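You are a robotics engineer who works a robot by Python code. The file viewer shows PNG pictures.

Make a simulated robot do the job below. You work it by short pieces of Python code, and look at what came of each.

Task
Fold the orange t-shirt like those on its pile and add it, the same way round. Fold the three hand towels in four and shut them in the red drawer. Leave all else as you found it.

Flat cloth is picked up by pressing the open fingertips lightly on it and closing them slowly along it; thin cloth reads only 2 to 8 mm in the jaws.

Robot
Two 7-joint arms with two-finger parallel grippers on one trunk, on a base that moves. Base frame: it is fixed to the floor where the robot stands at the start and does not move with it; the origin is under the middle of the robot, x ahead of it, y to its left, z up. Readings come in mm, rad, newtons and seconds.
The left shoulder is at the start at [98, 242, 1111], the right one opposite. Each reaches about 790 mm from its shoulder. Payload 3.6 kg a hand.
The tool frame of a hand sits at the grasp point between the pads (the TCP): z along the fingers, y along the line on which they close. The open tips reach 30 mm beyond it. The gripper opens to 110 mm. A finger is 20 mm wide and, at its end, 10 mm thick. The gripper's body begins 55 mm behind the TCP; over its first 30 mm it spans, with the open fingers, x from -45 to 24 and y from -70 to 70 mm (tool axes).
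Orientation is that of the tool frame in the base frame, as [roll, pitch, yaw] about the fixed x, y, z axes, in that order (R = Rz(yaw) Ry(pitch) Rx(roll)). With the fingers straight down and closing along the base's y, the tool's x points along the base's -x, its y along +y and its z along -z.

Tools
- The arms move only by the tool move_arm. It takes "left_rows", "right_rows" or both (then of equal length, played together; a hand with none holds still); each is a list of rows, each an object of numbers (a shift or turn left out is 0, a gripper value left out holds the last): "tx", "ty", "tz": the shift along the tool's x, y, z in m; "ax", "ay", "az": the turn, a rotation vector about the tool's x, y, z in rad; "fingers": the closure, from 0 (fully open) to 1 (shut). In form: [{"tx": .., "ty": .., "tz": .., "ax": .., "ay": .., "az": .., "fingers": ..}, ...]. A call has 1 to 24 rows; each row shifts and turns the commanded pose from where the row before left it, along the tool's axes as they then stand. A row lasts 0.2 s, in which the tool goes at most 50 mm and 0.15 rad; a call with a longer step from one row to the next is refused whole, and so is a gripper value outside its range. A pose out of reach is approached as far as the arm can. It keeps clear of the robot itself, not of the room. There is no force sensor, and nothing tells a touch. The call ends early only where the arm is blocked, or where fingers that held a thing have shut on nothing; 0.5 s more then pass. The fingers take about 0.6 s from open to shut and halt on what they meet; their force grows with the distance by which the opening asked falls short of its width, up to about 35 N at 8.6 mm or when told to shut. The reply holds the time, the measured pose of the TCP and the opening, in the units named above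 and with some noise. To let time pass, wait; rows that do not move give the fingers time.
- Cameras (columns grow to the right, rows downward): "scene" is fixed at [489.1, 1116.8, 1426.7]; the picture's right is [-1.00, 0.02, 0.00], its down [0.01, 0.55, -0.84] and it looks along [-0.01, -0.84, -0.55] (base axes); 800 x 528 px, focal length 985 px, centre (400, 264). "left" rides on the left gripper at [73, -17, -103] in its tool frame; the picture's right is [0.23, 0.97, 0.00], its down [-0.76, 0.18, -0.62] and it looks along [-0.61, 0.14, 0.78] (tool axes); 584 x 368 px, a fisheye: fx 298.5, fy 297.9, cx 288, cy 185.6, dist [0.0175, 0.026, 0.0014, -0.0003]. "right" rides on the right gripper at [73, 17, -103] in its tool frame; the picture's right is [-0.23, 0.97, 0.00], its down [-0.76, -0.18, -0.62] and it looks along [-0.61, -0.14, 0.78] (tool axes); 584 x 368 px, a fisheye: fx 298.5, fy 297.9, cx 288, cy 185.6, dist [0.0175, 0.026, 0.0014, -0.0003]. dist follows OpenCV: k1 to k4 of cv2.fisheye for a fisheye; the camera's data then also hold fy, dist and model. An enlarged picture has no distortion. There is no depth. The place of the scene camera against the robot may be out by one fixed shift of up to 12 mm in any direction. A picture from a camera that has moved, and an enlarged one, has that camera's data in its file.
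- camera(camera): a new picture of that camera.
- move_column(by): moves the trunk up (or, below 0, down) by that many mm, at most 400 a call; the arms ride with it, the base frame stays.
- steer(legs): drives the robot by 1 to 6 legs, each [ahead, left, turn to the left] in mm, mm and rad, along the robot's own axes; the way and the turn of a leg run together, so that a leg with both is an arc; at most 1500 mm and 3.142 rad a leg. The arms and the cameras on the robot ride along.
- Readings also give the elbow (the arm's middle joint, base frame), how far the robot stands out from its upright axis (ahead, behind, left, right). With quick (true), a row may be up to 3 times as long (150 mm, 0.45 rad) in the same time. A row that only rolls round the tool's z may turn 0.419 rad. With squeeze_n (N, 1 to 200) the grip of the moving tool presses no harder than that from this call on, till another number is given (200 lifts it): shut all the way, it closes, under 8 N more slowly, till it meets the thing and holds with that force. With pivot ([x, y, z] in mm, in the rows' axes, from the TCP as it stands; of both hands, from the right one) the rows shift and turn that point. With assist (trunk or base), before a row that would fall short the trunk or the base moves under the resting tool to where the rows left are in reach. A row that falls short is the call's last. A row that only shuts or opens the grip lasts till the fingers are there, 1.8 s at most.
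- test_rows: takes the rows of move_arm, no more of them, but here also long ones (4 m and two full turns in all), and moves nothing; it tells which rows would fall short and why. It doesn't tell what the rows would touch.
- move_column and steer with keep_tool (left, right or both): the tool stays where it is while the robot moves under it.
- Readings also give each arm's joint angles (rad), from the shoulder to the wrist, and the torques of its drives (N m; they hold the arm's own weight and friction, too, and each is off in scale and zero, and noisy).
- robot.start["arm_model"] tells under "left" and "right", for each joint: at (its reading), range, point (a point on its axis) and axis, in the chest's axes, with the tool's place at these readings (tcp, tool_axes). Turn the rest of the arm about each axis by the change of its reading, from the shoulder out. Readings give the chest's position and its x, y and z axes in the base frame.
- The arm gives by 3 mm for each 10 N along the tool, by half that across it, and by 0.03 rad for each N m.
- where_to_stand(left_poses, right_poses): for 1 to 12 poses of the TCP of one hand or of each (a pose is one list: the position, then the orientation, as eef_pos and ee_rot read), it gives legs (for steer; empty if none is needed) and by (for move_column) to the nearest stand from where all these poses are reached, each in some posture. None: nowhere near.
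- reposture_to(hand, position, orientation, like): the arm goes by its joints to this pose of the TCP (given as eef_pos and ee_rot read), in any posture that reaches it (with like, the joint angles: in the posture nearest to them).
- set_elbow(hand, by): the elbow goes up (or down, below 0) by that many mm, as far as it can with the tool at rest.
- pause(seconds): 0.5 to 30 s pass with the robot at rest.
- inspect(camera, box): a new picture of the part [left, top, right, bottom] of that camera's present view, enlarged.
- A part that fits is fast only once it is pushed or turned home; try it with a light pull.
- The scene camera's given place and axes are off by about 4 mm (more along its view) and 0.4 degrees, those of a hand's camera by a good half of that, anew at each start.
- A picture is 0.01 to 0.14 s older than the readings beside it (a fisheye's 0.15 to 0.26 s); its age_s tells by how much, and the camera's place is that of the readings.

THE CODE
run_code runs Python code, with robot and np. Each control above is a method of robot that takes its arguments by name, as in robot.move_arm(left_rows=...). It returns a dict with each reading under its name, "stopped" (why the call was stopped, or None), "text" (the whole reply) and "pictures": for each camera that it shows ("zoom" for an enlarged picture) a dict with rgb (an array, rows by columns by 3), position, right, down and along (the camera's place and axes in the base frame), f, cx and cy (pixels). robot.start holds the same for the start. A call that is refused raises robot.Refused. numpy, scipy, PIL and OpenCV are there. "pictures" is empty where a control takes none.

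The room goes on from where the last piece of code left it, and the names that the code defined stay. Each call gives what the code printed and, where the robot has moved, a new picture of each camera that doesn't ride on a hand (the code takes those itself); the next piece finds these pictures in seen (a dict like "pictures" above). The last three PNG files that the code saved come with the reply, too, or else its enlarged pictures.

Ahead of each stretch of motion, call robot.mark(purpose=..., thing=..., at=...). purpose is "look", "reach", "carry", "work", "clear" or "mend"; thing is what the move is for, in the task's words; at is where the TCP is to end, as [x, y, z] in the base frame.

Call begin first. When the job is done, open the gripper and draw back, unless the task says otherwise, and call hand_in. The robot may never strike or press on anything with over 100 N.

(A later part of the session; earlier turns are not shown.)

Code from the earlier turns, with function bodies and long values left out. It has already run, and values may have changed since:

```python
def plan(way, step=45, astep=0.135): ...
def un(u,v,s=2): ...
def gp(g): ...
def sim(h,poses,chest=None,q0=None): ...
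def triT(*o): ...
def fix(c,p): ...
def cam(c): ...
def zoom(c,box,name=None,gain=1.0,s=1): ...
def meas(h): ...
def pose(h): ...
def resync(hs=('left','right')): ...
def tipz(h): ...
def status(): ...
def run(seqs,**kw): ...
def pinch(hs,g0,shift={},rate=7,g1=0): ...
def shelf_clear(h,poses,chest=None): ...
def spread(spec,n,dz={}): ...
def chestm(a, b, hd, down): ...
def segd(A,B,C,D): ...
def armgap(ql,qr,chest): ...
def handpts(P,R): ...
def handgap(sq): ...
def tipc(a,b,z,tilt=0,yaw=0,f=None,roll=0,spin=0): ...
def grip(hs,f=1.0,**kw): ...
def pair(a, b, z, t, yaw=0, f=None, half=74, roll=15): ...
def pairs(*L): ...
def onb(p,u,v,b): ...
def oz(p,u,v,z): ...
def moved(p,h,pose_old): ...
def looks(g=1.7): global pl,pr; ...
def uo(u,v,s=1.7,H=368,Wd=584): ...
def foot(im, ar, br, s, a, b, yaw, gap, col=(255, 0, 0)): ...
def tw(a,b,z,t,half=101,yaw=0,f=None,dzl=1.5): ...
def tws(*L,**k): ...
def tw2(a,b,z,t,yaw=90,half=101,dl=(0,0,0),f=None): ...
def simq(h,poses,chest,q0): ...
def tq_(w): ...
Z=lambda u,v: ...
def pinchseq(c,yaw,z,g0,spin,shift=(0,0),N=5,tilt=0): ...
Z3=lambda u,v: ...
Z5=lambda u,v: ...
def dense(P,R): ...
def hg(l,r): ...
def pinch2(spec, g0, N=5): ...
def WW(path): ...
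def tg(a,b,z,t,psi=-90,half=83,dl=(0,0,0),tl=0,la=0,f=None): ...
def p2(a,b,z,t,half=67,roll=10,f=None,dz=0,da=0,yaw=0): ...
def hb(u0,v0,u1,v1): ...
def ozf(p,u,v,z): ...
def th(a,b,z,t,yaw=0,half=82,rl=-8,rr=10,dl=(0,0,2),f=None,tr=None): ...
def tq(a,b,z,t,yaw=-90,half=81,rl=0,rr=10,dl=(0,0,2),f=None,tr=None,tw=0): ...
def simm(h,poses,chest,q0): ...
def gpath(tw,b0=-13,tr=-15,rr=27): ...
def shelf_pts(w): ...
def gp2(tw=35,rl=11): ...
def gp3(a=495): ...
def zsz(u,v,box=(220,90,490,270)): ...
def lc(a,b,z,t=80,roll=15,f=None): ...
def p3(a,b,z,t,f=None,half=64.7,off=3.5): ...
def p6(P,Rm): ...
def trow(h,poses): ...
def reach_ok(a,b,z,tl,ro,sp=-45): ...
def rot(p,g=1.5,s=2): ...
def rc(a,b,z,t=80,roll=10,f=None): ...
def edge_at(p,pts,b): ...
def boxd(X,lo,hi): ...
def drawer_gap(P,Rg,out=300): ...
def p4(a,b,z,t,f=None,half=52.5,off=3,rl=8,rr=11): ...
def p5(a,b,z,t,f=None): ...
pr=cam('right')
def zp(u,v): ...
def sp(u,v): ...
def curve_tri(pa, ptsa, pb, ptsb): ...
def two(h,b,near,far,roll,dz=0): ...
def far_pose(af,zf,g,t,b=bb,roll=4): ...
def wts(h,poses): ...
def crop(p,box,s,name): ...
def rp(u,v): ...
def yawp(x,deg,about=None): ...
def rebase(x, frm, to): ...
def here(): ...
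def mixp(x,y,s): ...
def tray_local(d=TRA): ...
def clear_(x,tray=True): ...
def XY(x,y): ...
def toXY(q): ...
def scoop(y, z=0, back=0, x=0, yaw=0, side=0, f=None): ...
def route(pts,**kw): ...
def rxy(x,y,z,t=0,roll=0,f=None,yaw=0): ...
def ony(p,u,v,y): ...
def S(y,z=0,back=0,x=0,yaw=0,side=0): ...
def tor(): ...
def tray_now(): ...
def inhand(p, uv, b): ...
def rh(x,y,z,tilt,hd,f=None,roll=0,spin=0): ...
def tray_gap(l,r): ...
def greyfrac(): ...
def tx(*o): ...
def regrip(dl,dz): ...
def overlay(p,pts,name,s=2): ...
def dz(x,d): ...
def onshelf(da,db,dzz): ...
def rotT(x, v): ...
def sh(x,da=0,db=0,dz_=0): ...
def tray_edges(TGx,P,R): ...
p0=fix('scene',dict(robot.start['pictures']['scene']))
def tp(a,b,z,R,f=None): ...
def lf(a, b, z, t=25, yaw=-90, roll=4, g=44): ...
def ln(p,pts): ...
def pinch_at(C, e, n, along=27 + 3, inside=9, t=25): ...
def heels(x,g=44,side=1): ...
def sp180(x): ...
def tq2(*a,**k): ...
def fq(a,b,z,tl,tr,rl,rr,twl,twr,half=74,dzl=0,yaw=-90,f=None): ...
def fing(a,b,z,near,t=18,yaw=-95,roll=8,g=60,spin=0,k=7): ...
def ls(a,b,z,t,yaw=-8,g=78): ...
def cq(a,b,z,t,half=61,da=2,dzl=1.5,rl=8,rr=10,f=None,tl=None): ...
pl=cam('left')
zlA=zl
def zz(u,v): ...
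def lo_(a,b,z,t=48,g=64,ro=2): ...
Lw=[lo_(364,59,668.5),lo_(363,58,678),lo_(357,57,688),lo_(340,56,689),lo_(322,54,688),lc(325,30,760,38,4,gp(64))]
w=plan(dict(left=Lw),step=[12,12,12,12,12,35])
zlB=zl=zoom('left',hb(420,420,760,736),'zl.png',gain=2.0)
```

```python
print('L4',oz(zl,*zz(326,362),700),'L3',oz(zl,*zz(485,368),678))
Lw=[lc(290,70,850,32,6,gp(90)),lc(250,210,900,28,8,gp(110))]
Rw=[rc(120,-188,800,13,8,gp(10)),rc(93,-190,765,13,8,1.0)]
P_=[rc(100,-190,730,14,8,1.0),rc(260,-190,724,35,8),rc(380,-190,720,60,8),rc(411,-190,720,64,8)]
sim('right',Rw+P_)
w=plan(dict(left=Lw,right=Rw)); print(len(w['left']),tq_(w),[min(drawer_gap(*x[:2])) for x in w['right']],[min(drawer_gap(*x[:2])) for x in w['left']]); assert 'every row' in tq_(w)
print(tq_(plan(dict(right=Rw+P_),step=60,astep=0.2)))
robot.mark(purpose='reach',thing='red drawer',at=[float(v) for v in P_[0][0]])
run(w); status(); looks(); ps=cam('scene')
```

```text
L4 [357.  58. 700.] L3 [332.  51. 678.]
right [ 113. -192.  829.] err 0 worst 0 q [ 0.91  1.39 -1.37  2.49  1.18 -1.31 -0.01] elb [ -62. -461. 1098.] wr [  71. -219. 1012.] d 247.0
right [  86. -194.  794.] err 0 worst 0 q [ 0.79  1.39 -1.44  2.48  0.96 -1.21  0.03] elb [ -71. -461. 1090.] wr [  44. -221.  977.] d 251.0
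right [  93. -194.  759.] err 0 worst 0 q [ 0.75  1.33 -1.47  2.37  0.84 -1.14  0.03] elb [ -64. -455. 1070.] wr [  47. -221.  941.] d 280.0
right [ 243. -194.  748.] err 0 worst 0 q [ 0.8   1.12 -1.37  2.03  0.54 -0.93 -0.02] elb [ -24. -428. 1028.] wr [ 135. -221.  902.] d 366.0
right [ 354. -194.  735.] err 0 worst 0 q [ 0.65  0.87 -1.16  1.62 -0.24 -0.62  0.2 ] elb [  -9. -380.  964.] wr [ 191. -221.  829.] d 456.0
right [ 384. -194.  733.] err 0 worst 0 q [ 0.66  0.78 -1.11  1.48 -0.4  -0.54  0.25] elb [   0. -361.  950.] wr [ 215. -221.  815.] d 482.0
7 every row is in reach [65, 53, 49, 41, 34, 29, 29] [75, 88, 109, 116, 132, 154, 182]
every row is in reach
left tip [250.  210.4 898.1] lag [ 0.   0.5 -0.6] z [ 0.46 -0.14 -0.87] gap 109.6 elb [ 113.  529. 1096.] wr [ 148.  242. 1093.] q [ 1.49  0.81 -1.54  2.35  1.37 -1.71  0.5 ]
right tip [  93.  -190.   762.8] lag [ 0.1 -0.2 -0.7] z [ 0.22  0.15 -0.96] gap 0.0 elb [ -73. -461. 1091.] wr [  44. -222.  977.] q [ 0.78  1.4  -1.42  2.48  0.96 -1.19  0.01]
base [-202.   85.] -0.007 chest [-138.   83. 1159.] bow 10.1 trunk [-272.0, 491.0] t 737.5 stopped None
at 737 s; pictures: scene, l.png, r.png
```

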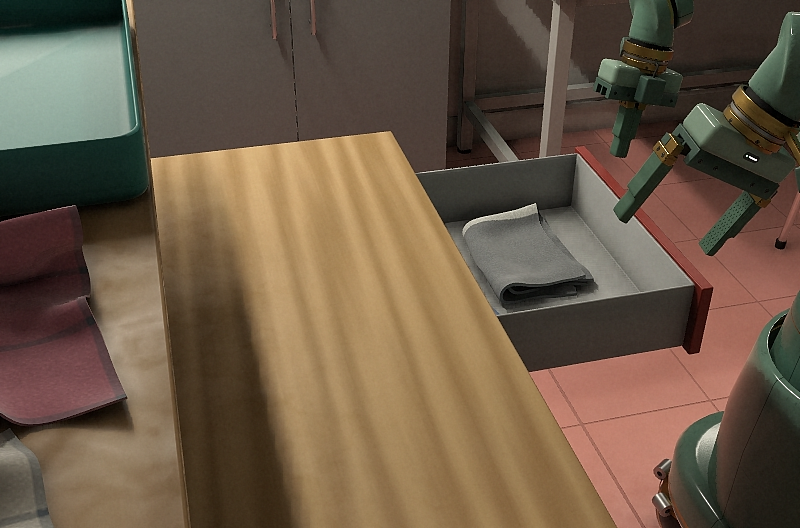

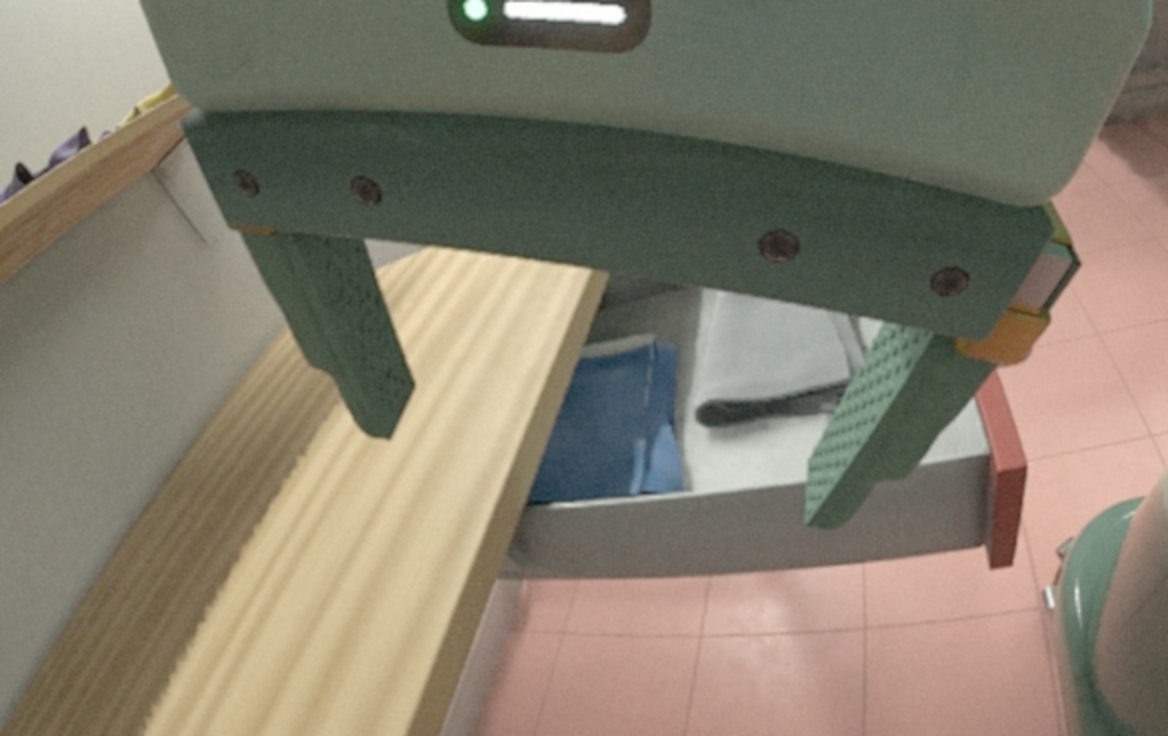

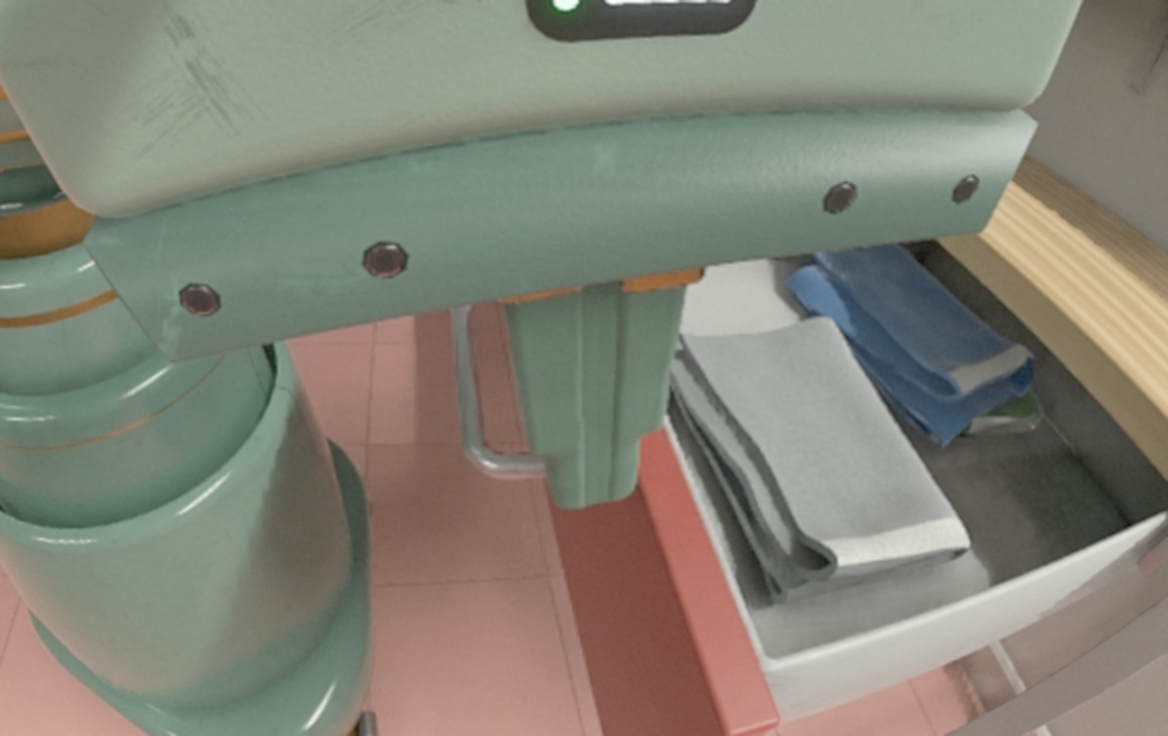

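```python
P_=[rc(94,-190,732,14,8,1.0),rc(112,-190,730,16,8),rc(260,-190,724,35,8),rc(372,-190,720,59,8),rc(398,-190,720,63,8),rc(410.5,-190,720,64,8)]
w=plan(dict(right=P_),step=[33,18,32,32,14,7]); print(len(w['right']),tq_(w)); assert 'every row' in tq_(w)
robot.mark(purpose='work',thing='red drawer',at=[float(v) for v in P_[-1][0]])
run(w); status(); looks(); ps=cam('scene')
```

```text
16 every row is in reach
left tip [250.  210.7 898.6] lag [ 0.1  0.8 -0.1] z [ 0.46 -0.14 -0.88] gap 109.6 elb [ 113.  529. 1097.] wr [ 148.  241. 1093.] q [ 1.49  0.81 -1.54  2.35  1.38 -1.72  0.5 ]
right tip [ 408.3 -187.7  718.9] lag [-2.1  2.1 -0.3] z [ 0.89  0.14 -0.44] gap 0.0 elb [   1. -363.  953.] wr [ 213. -220.  816.] q [ 0.67  0.79 -1.13  1.49 -0.39 -0.55  0.27]
base [-202.   85.] -0.007 chest [-139.   83. 1159.] bow 10.0 trunk [-272.0, 491.0] t 741.1 stopped None
at 741 s; pictures: scene, l.png, r.png
```

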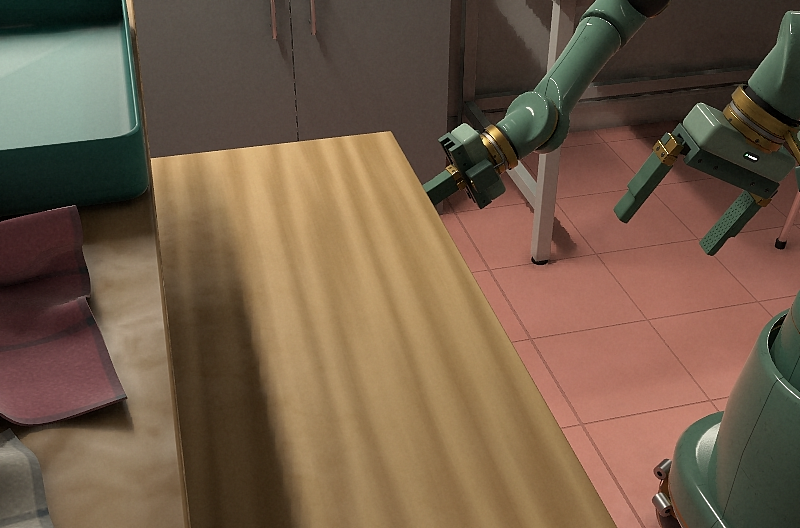

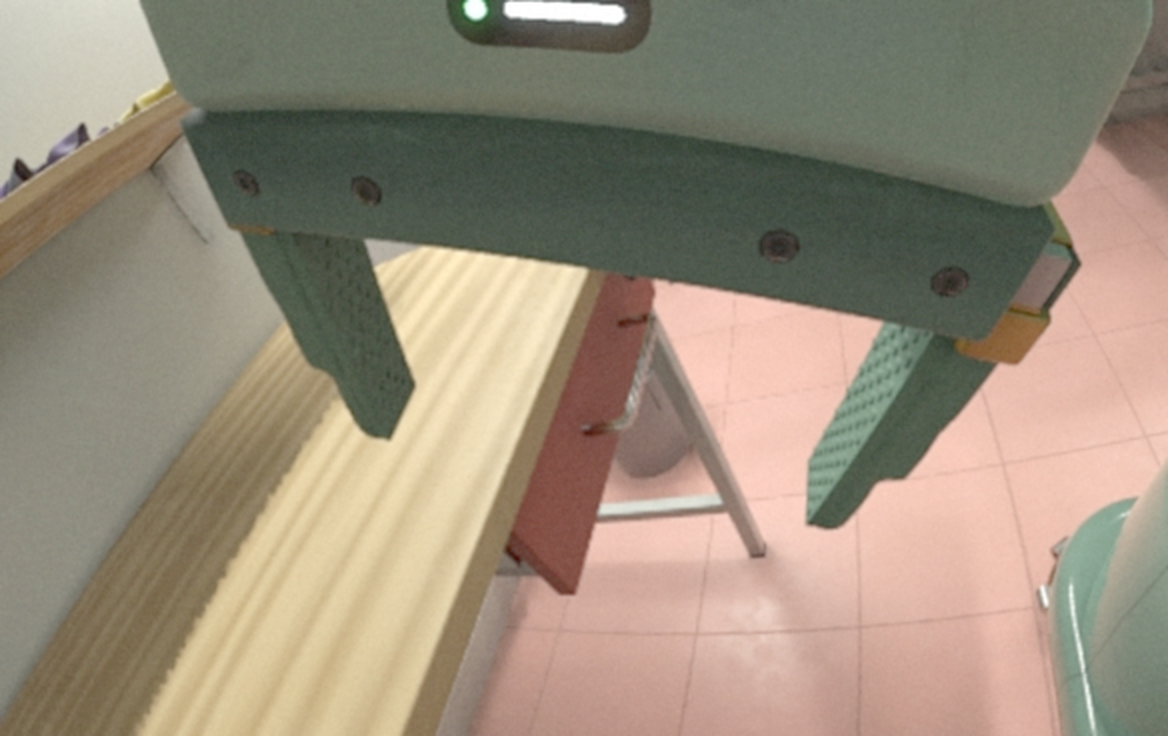

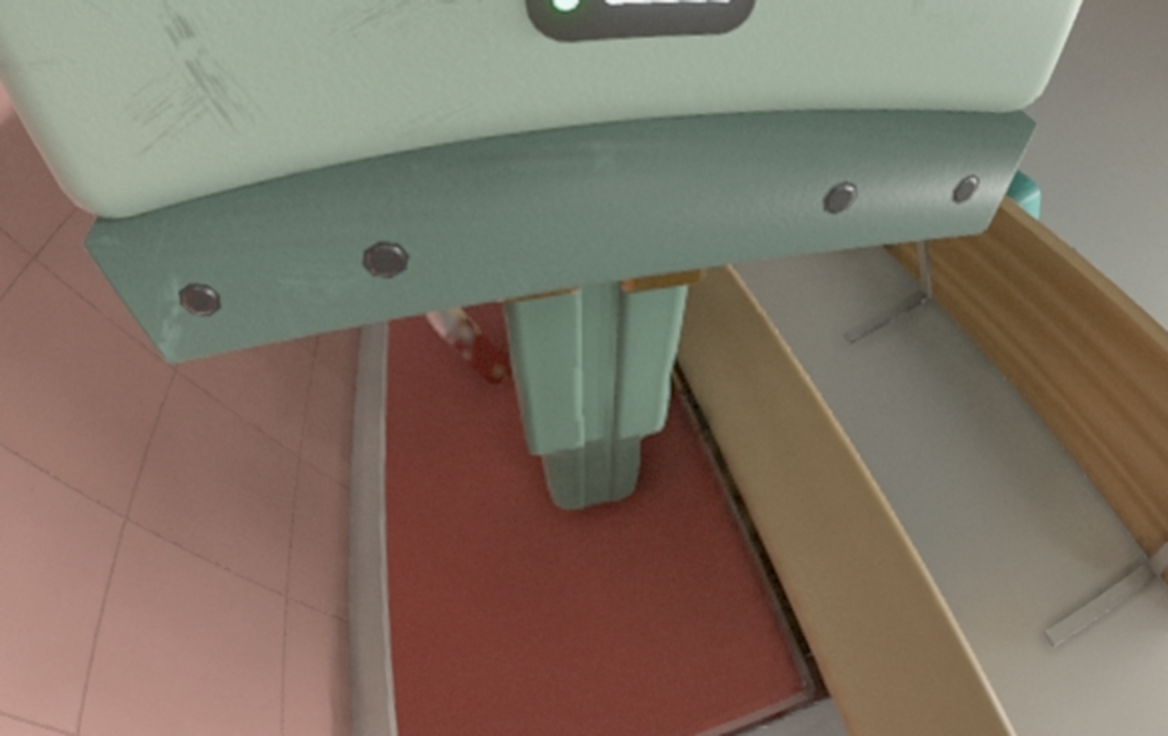

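```python
Rw=[rc(360,-190,735,64,8,gp(30)),rc(300,-160,830,66,16,gp(90)),rc(285,-110,930,66,26,0.0)]
w=plan(dict(right=Rw)); print(len(w['right']),tq_(w),[min(clear_(x,False)[0].values()) for x in w['right']]); assert 'every row' in tq_(w)
robot.mark(purpose='clear',thing='red drawer',at=[float(v) for v in Rw[-1][0]])
run(w); status(); looks(); ps=cam('scene')
```

```text
8 every row is in reach [25, 49, 66, 89, 119, 141, 167, 195]
left tip [250.2 210.6 898.5] lag [ 0.3  0.7 -0.2] z [ 0.46 -0.14 -0.88] gap 109.6 elb [ 112.  528. 1097.] wr [ 148.  241. 1093.] q [ 1.49  0.81 -1.55  2.35  1.37 -1.71  0.5 ]
right tip [ 284.7 -109.4  928.1] lag [-0.2  0.4 -0.2] z [ 0.82  0.45 -0.36] gap 109.8 elb [ -47. -448. 1063.] wr [ 104. -207. 1010.] q [ 0.74  1.26 -1.1   2.4   0.09 -0.73  0.08]
base [-202.   85.] -0.007 chest [-139.   84. 1160.] bow 10.0 trunk [-272.0, 491.0] t 743.3 stopped None
at 743 s; pictures: scene, l.png, r.png
```

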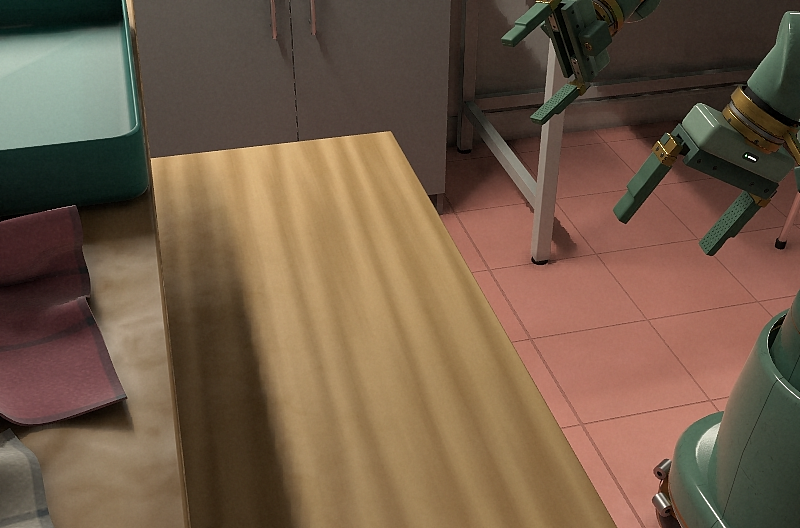

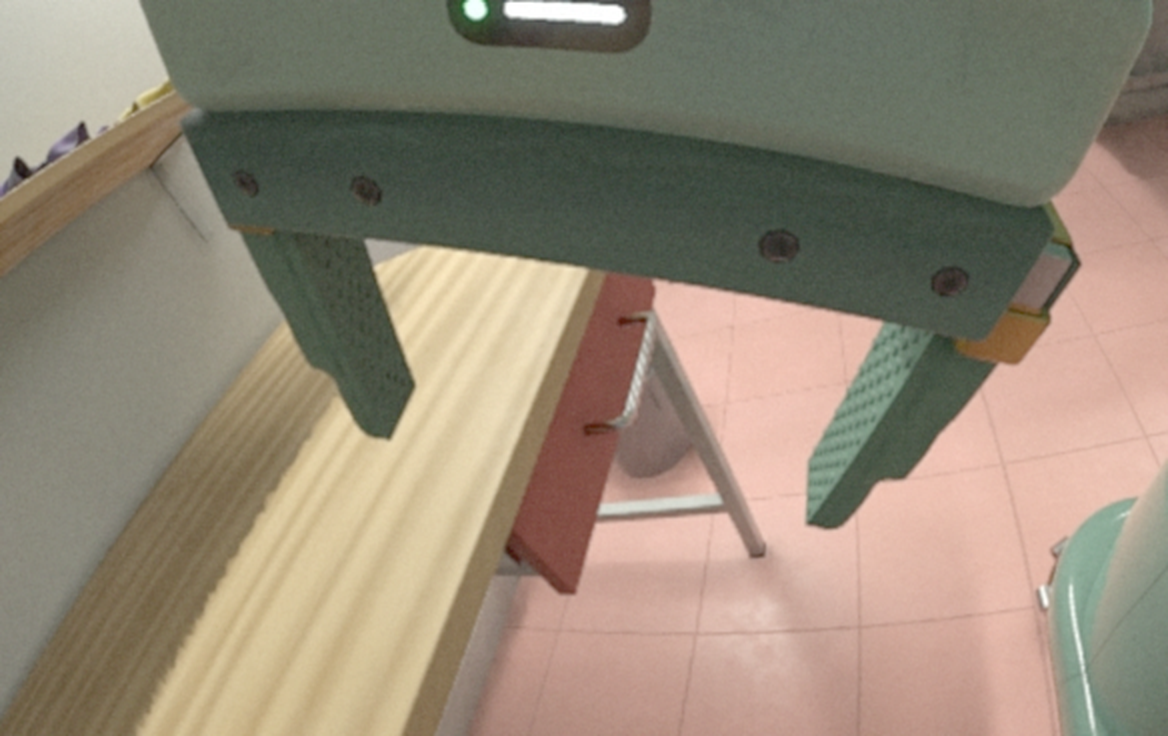

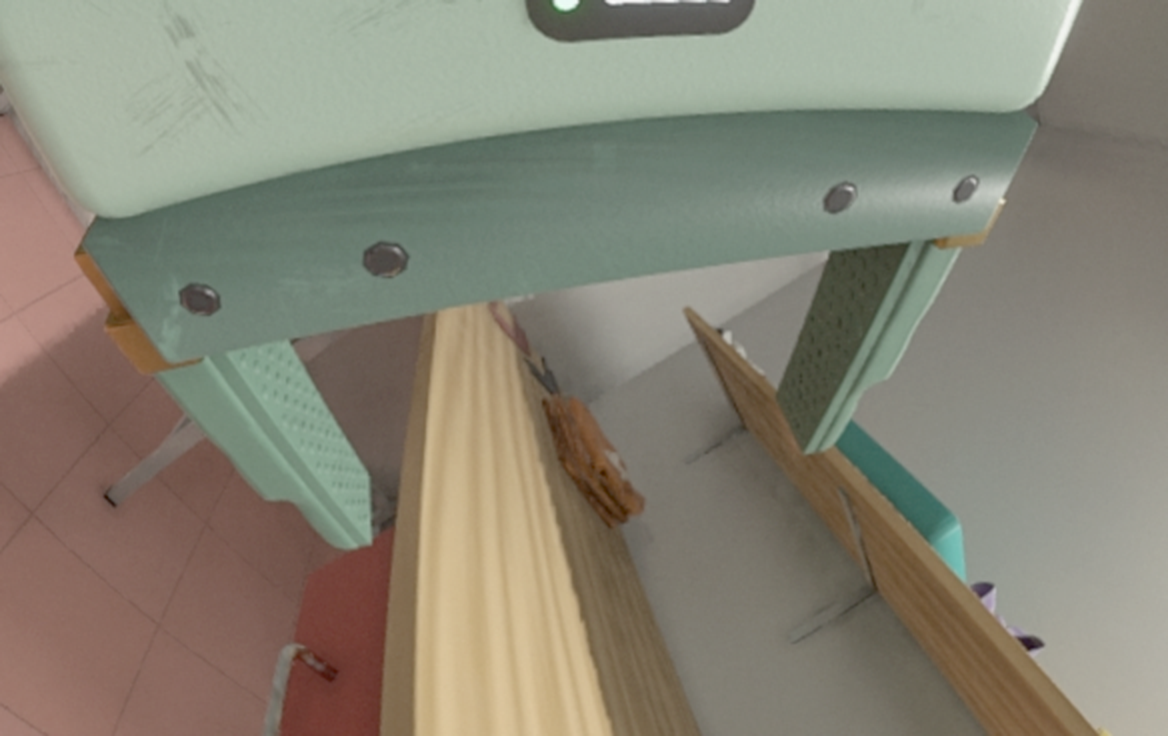

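```python
zr=zoom('right',hb(510,375,680,545),'zr.png',gain=1.6)
print('handle foot',triT((pl,*un(588,430)),(pr,*un(333,676))),'bar',[oz(pl,*un(*uv),698) for uv in [(636,390),(645,350)]])
print('tray rim now',[oz(ps,*uv,1175) for uv in [(136,120),(100,139)]],'start',[oz(p0,*uv,1175) for uv in [(135.5,115),(100,132)]])
```

```text
handle foot (array([405.5,   2.8, 704.1]), [1.3, 1.3]) bar [array([376., -43., 698.]), array([377., -95., 698.])]
tray rim now [array([ 747.,  418., 1175.]), array([ 768.,  439., 1175.])] start [array([ 747.,  411., 1175.]), array([ 768.,  430., 1175.])]
at 743 s; pictures: zr.png
```

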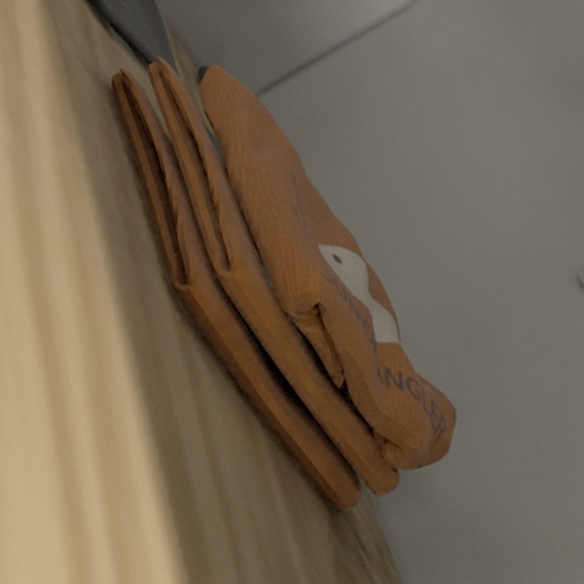

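Request:
hand_in()

```text
Handed in.
```

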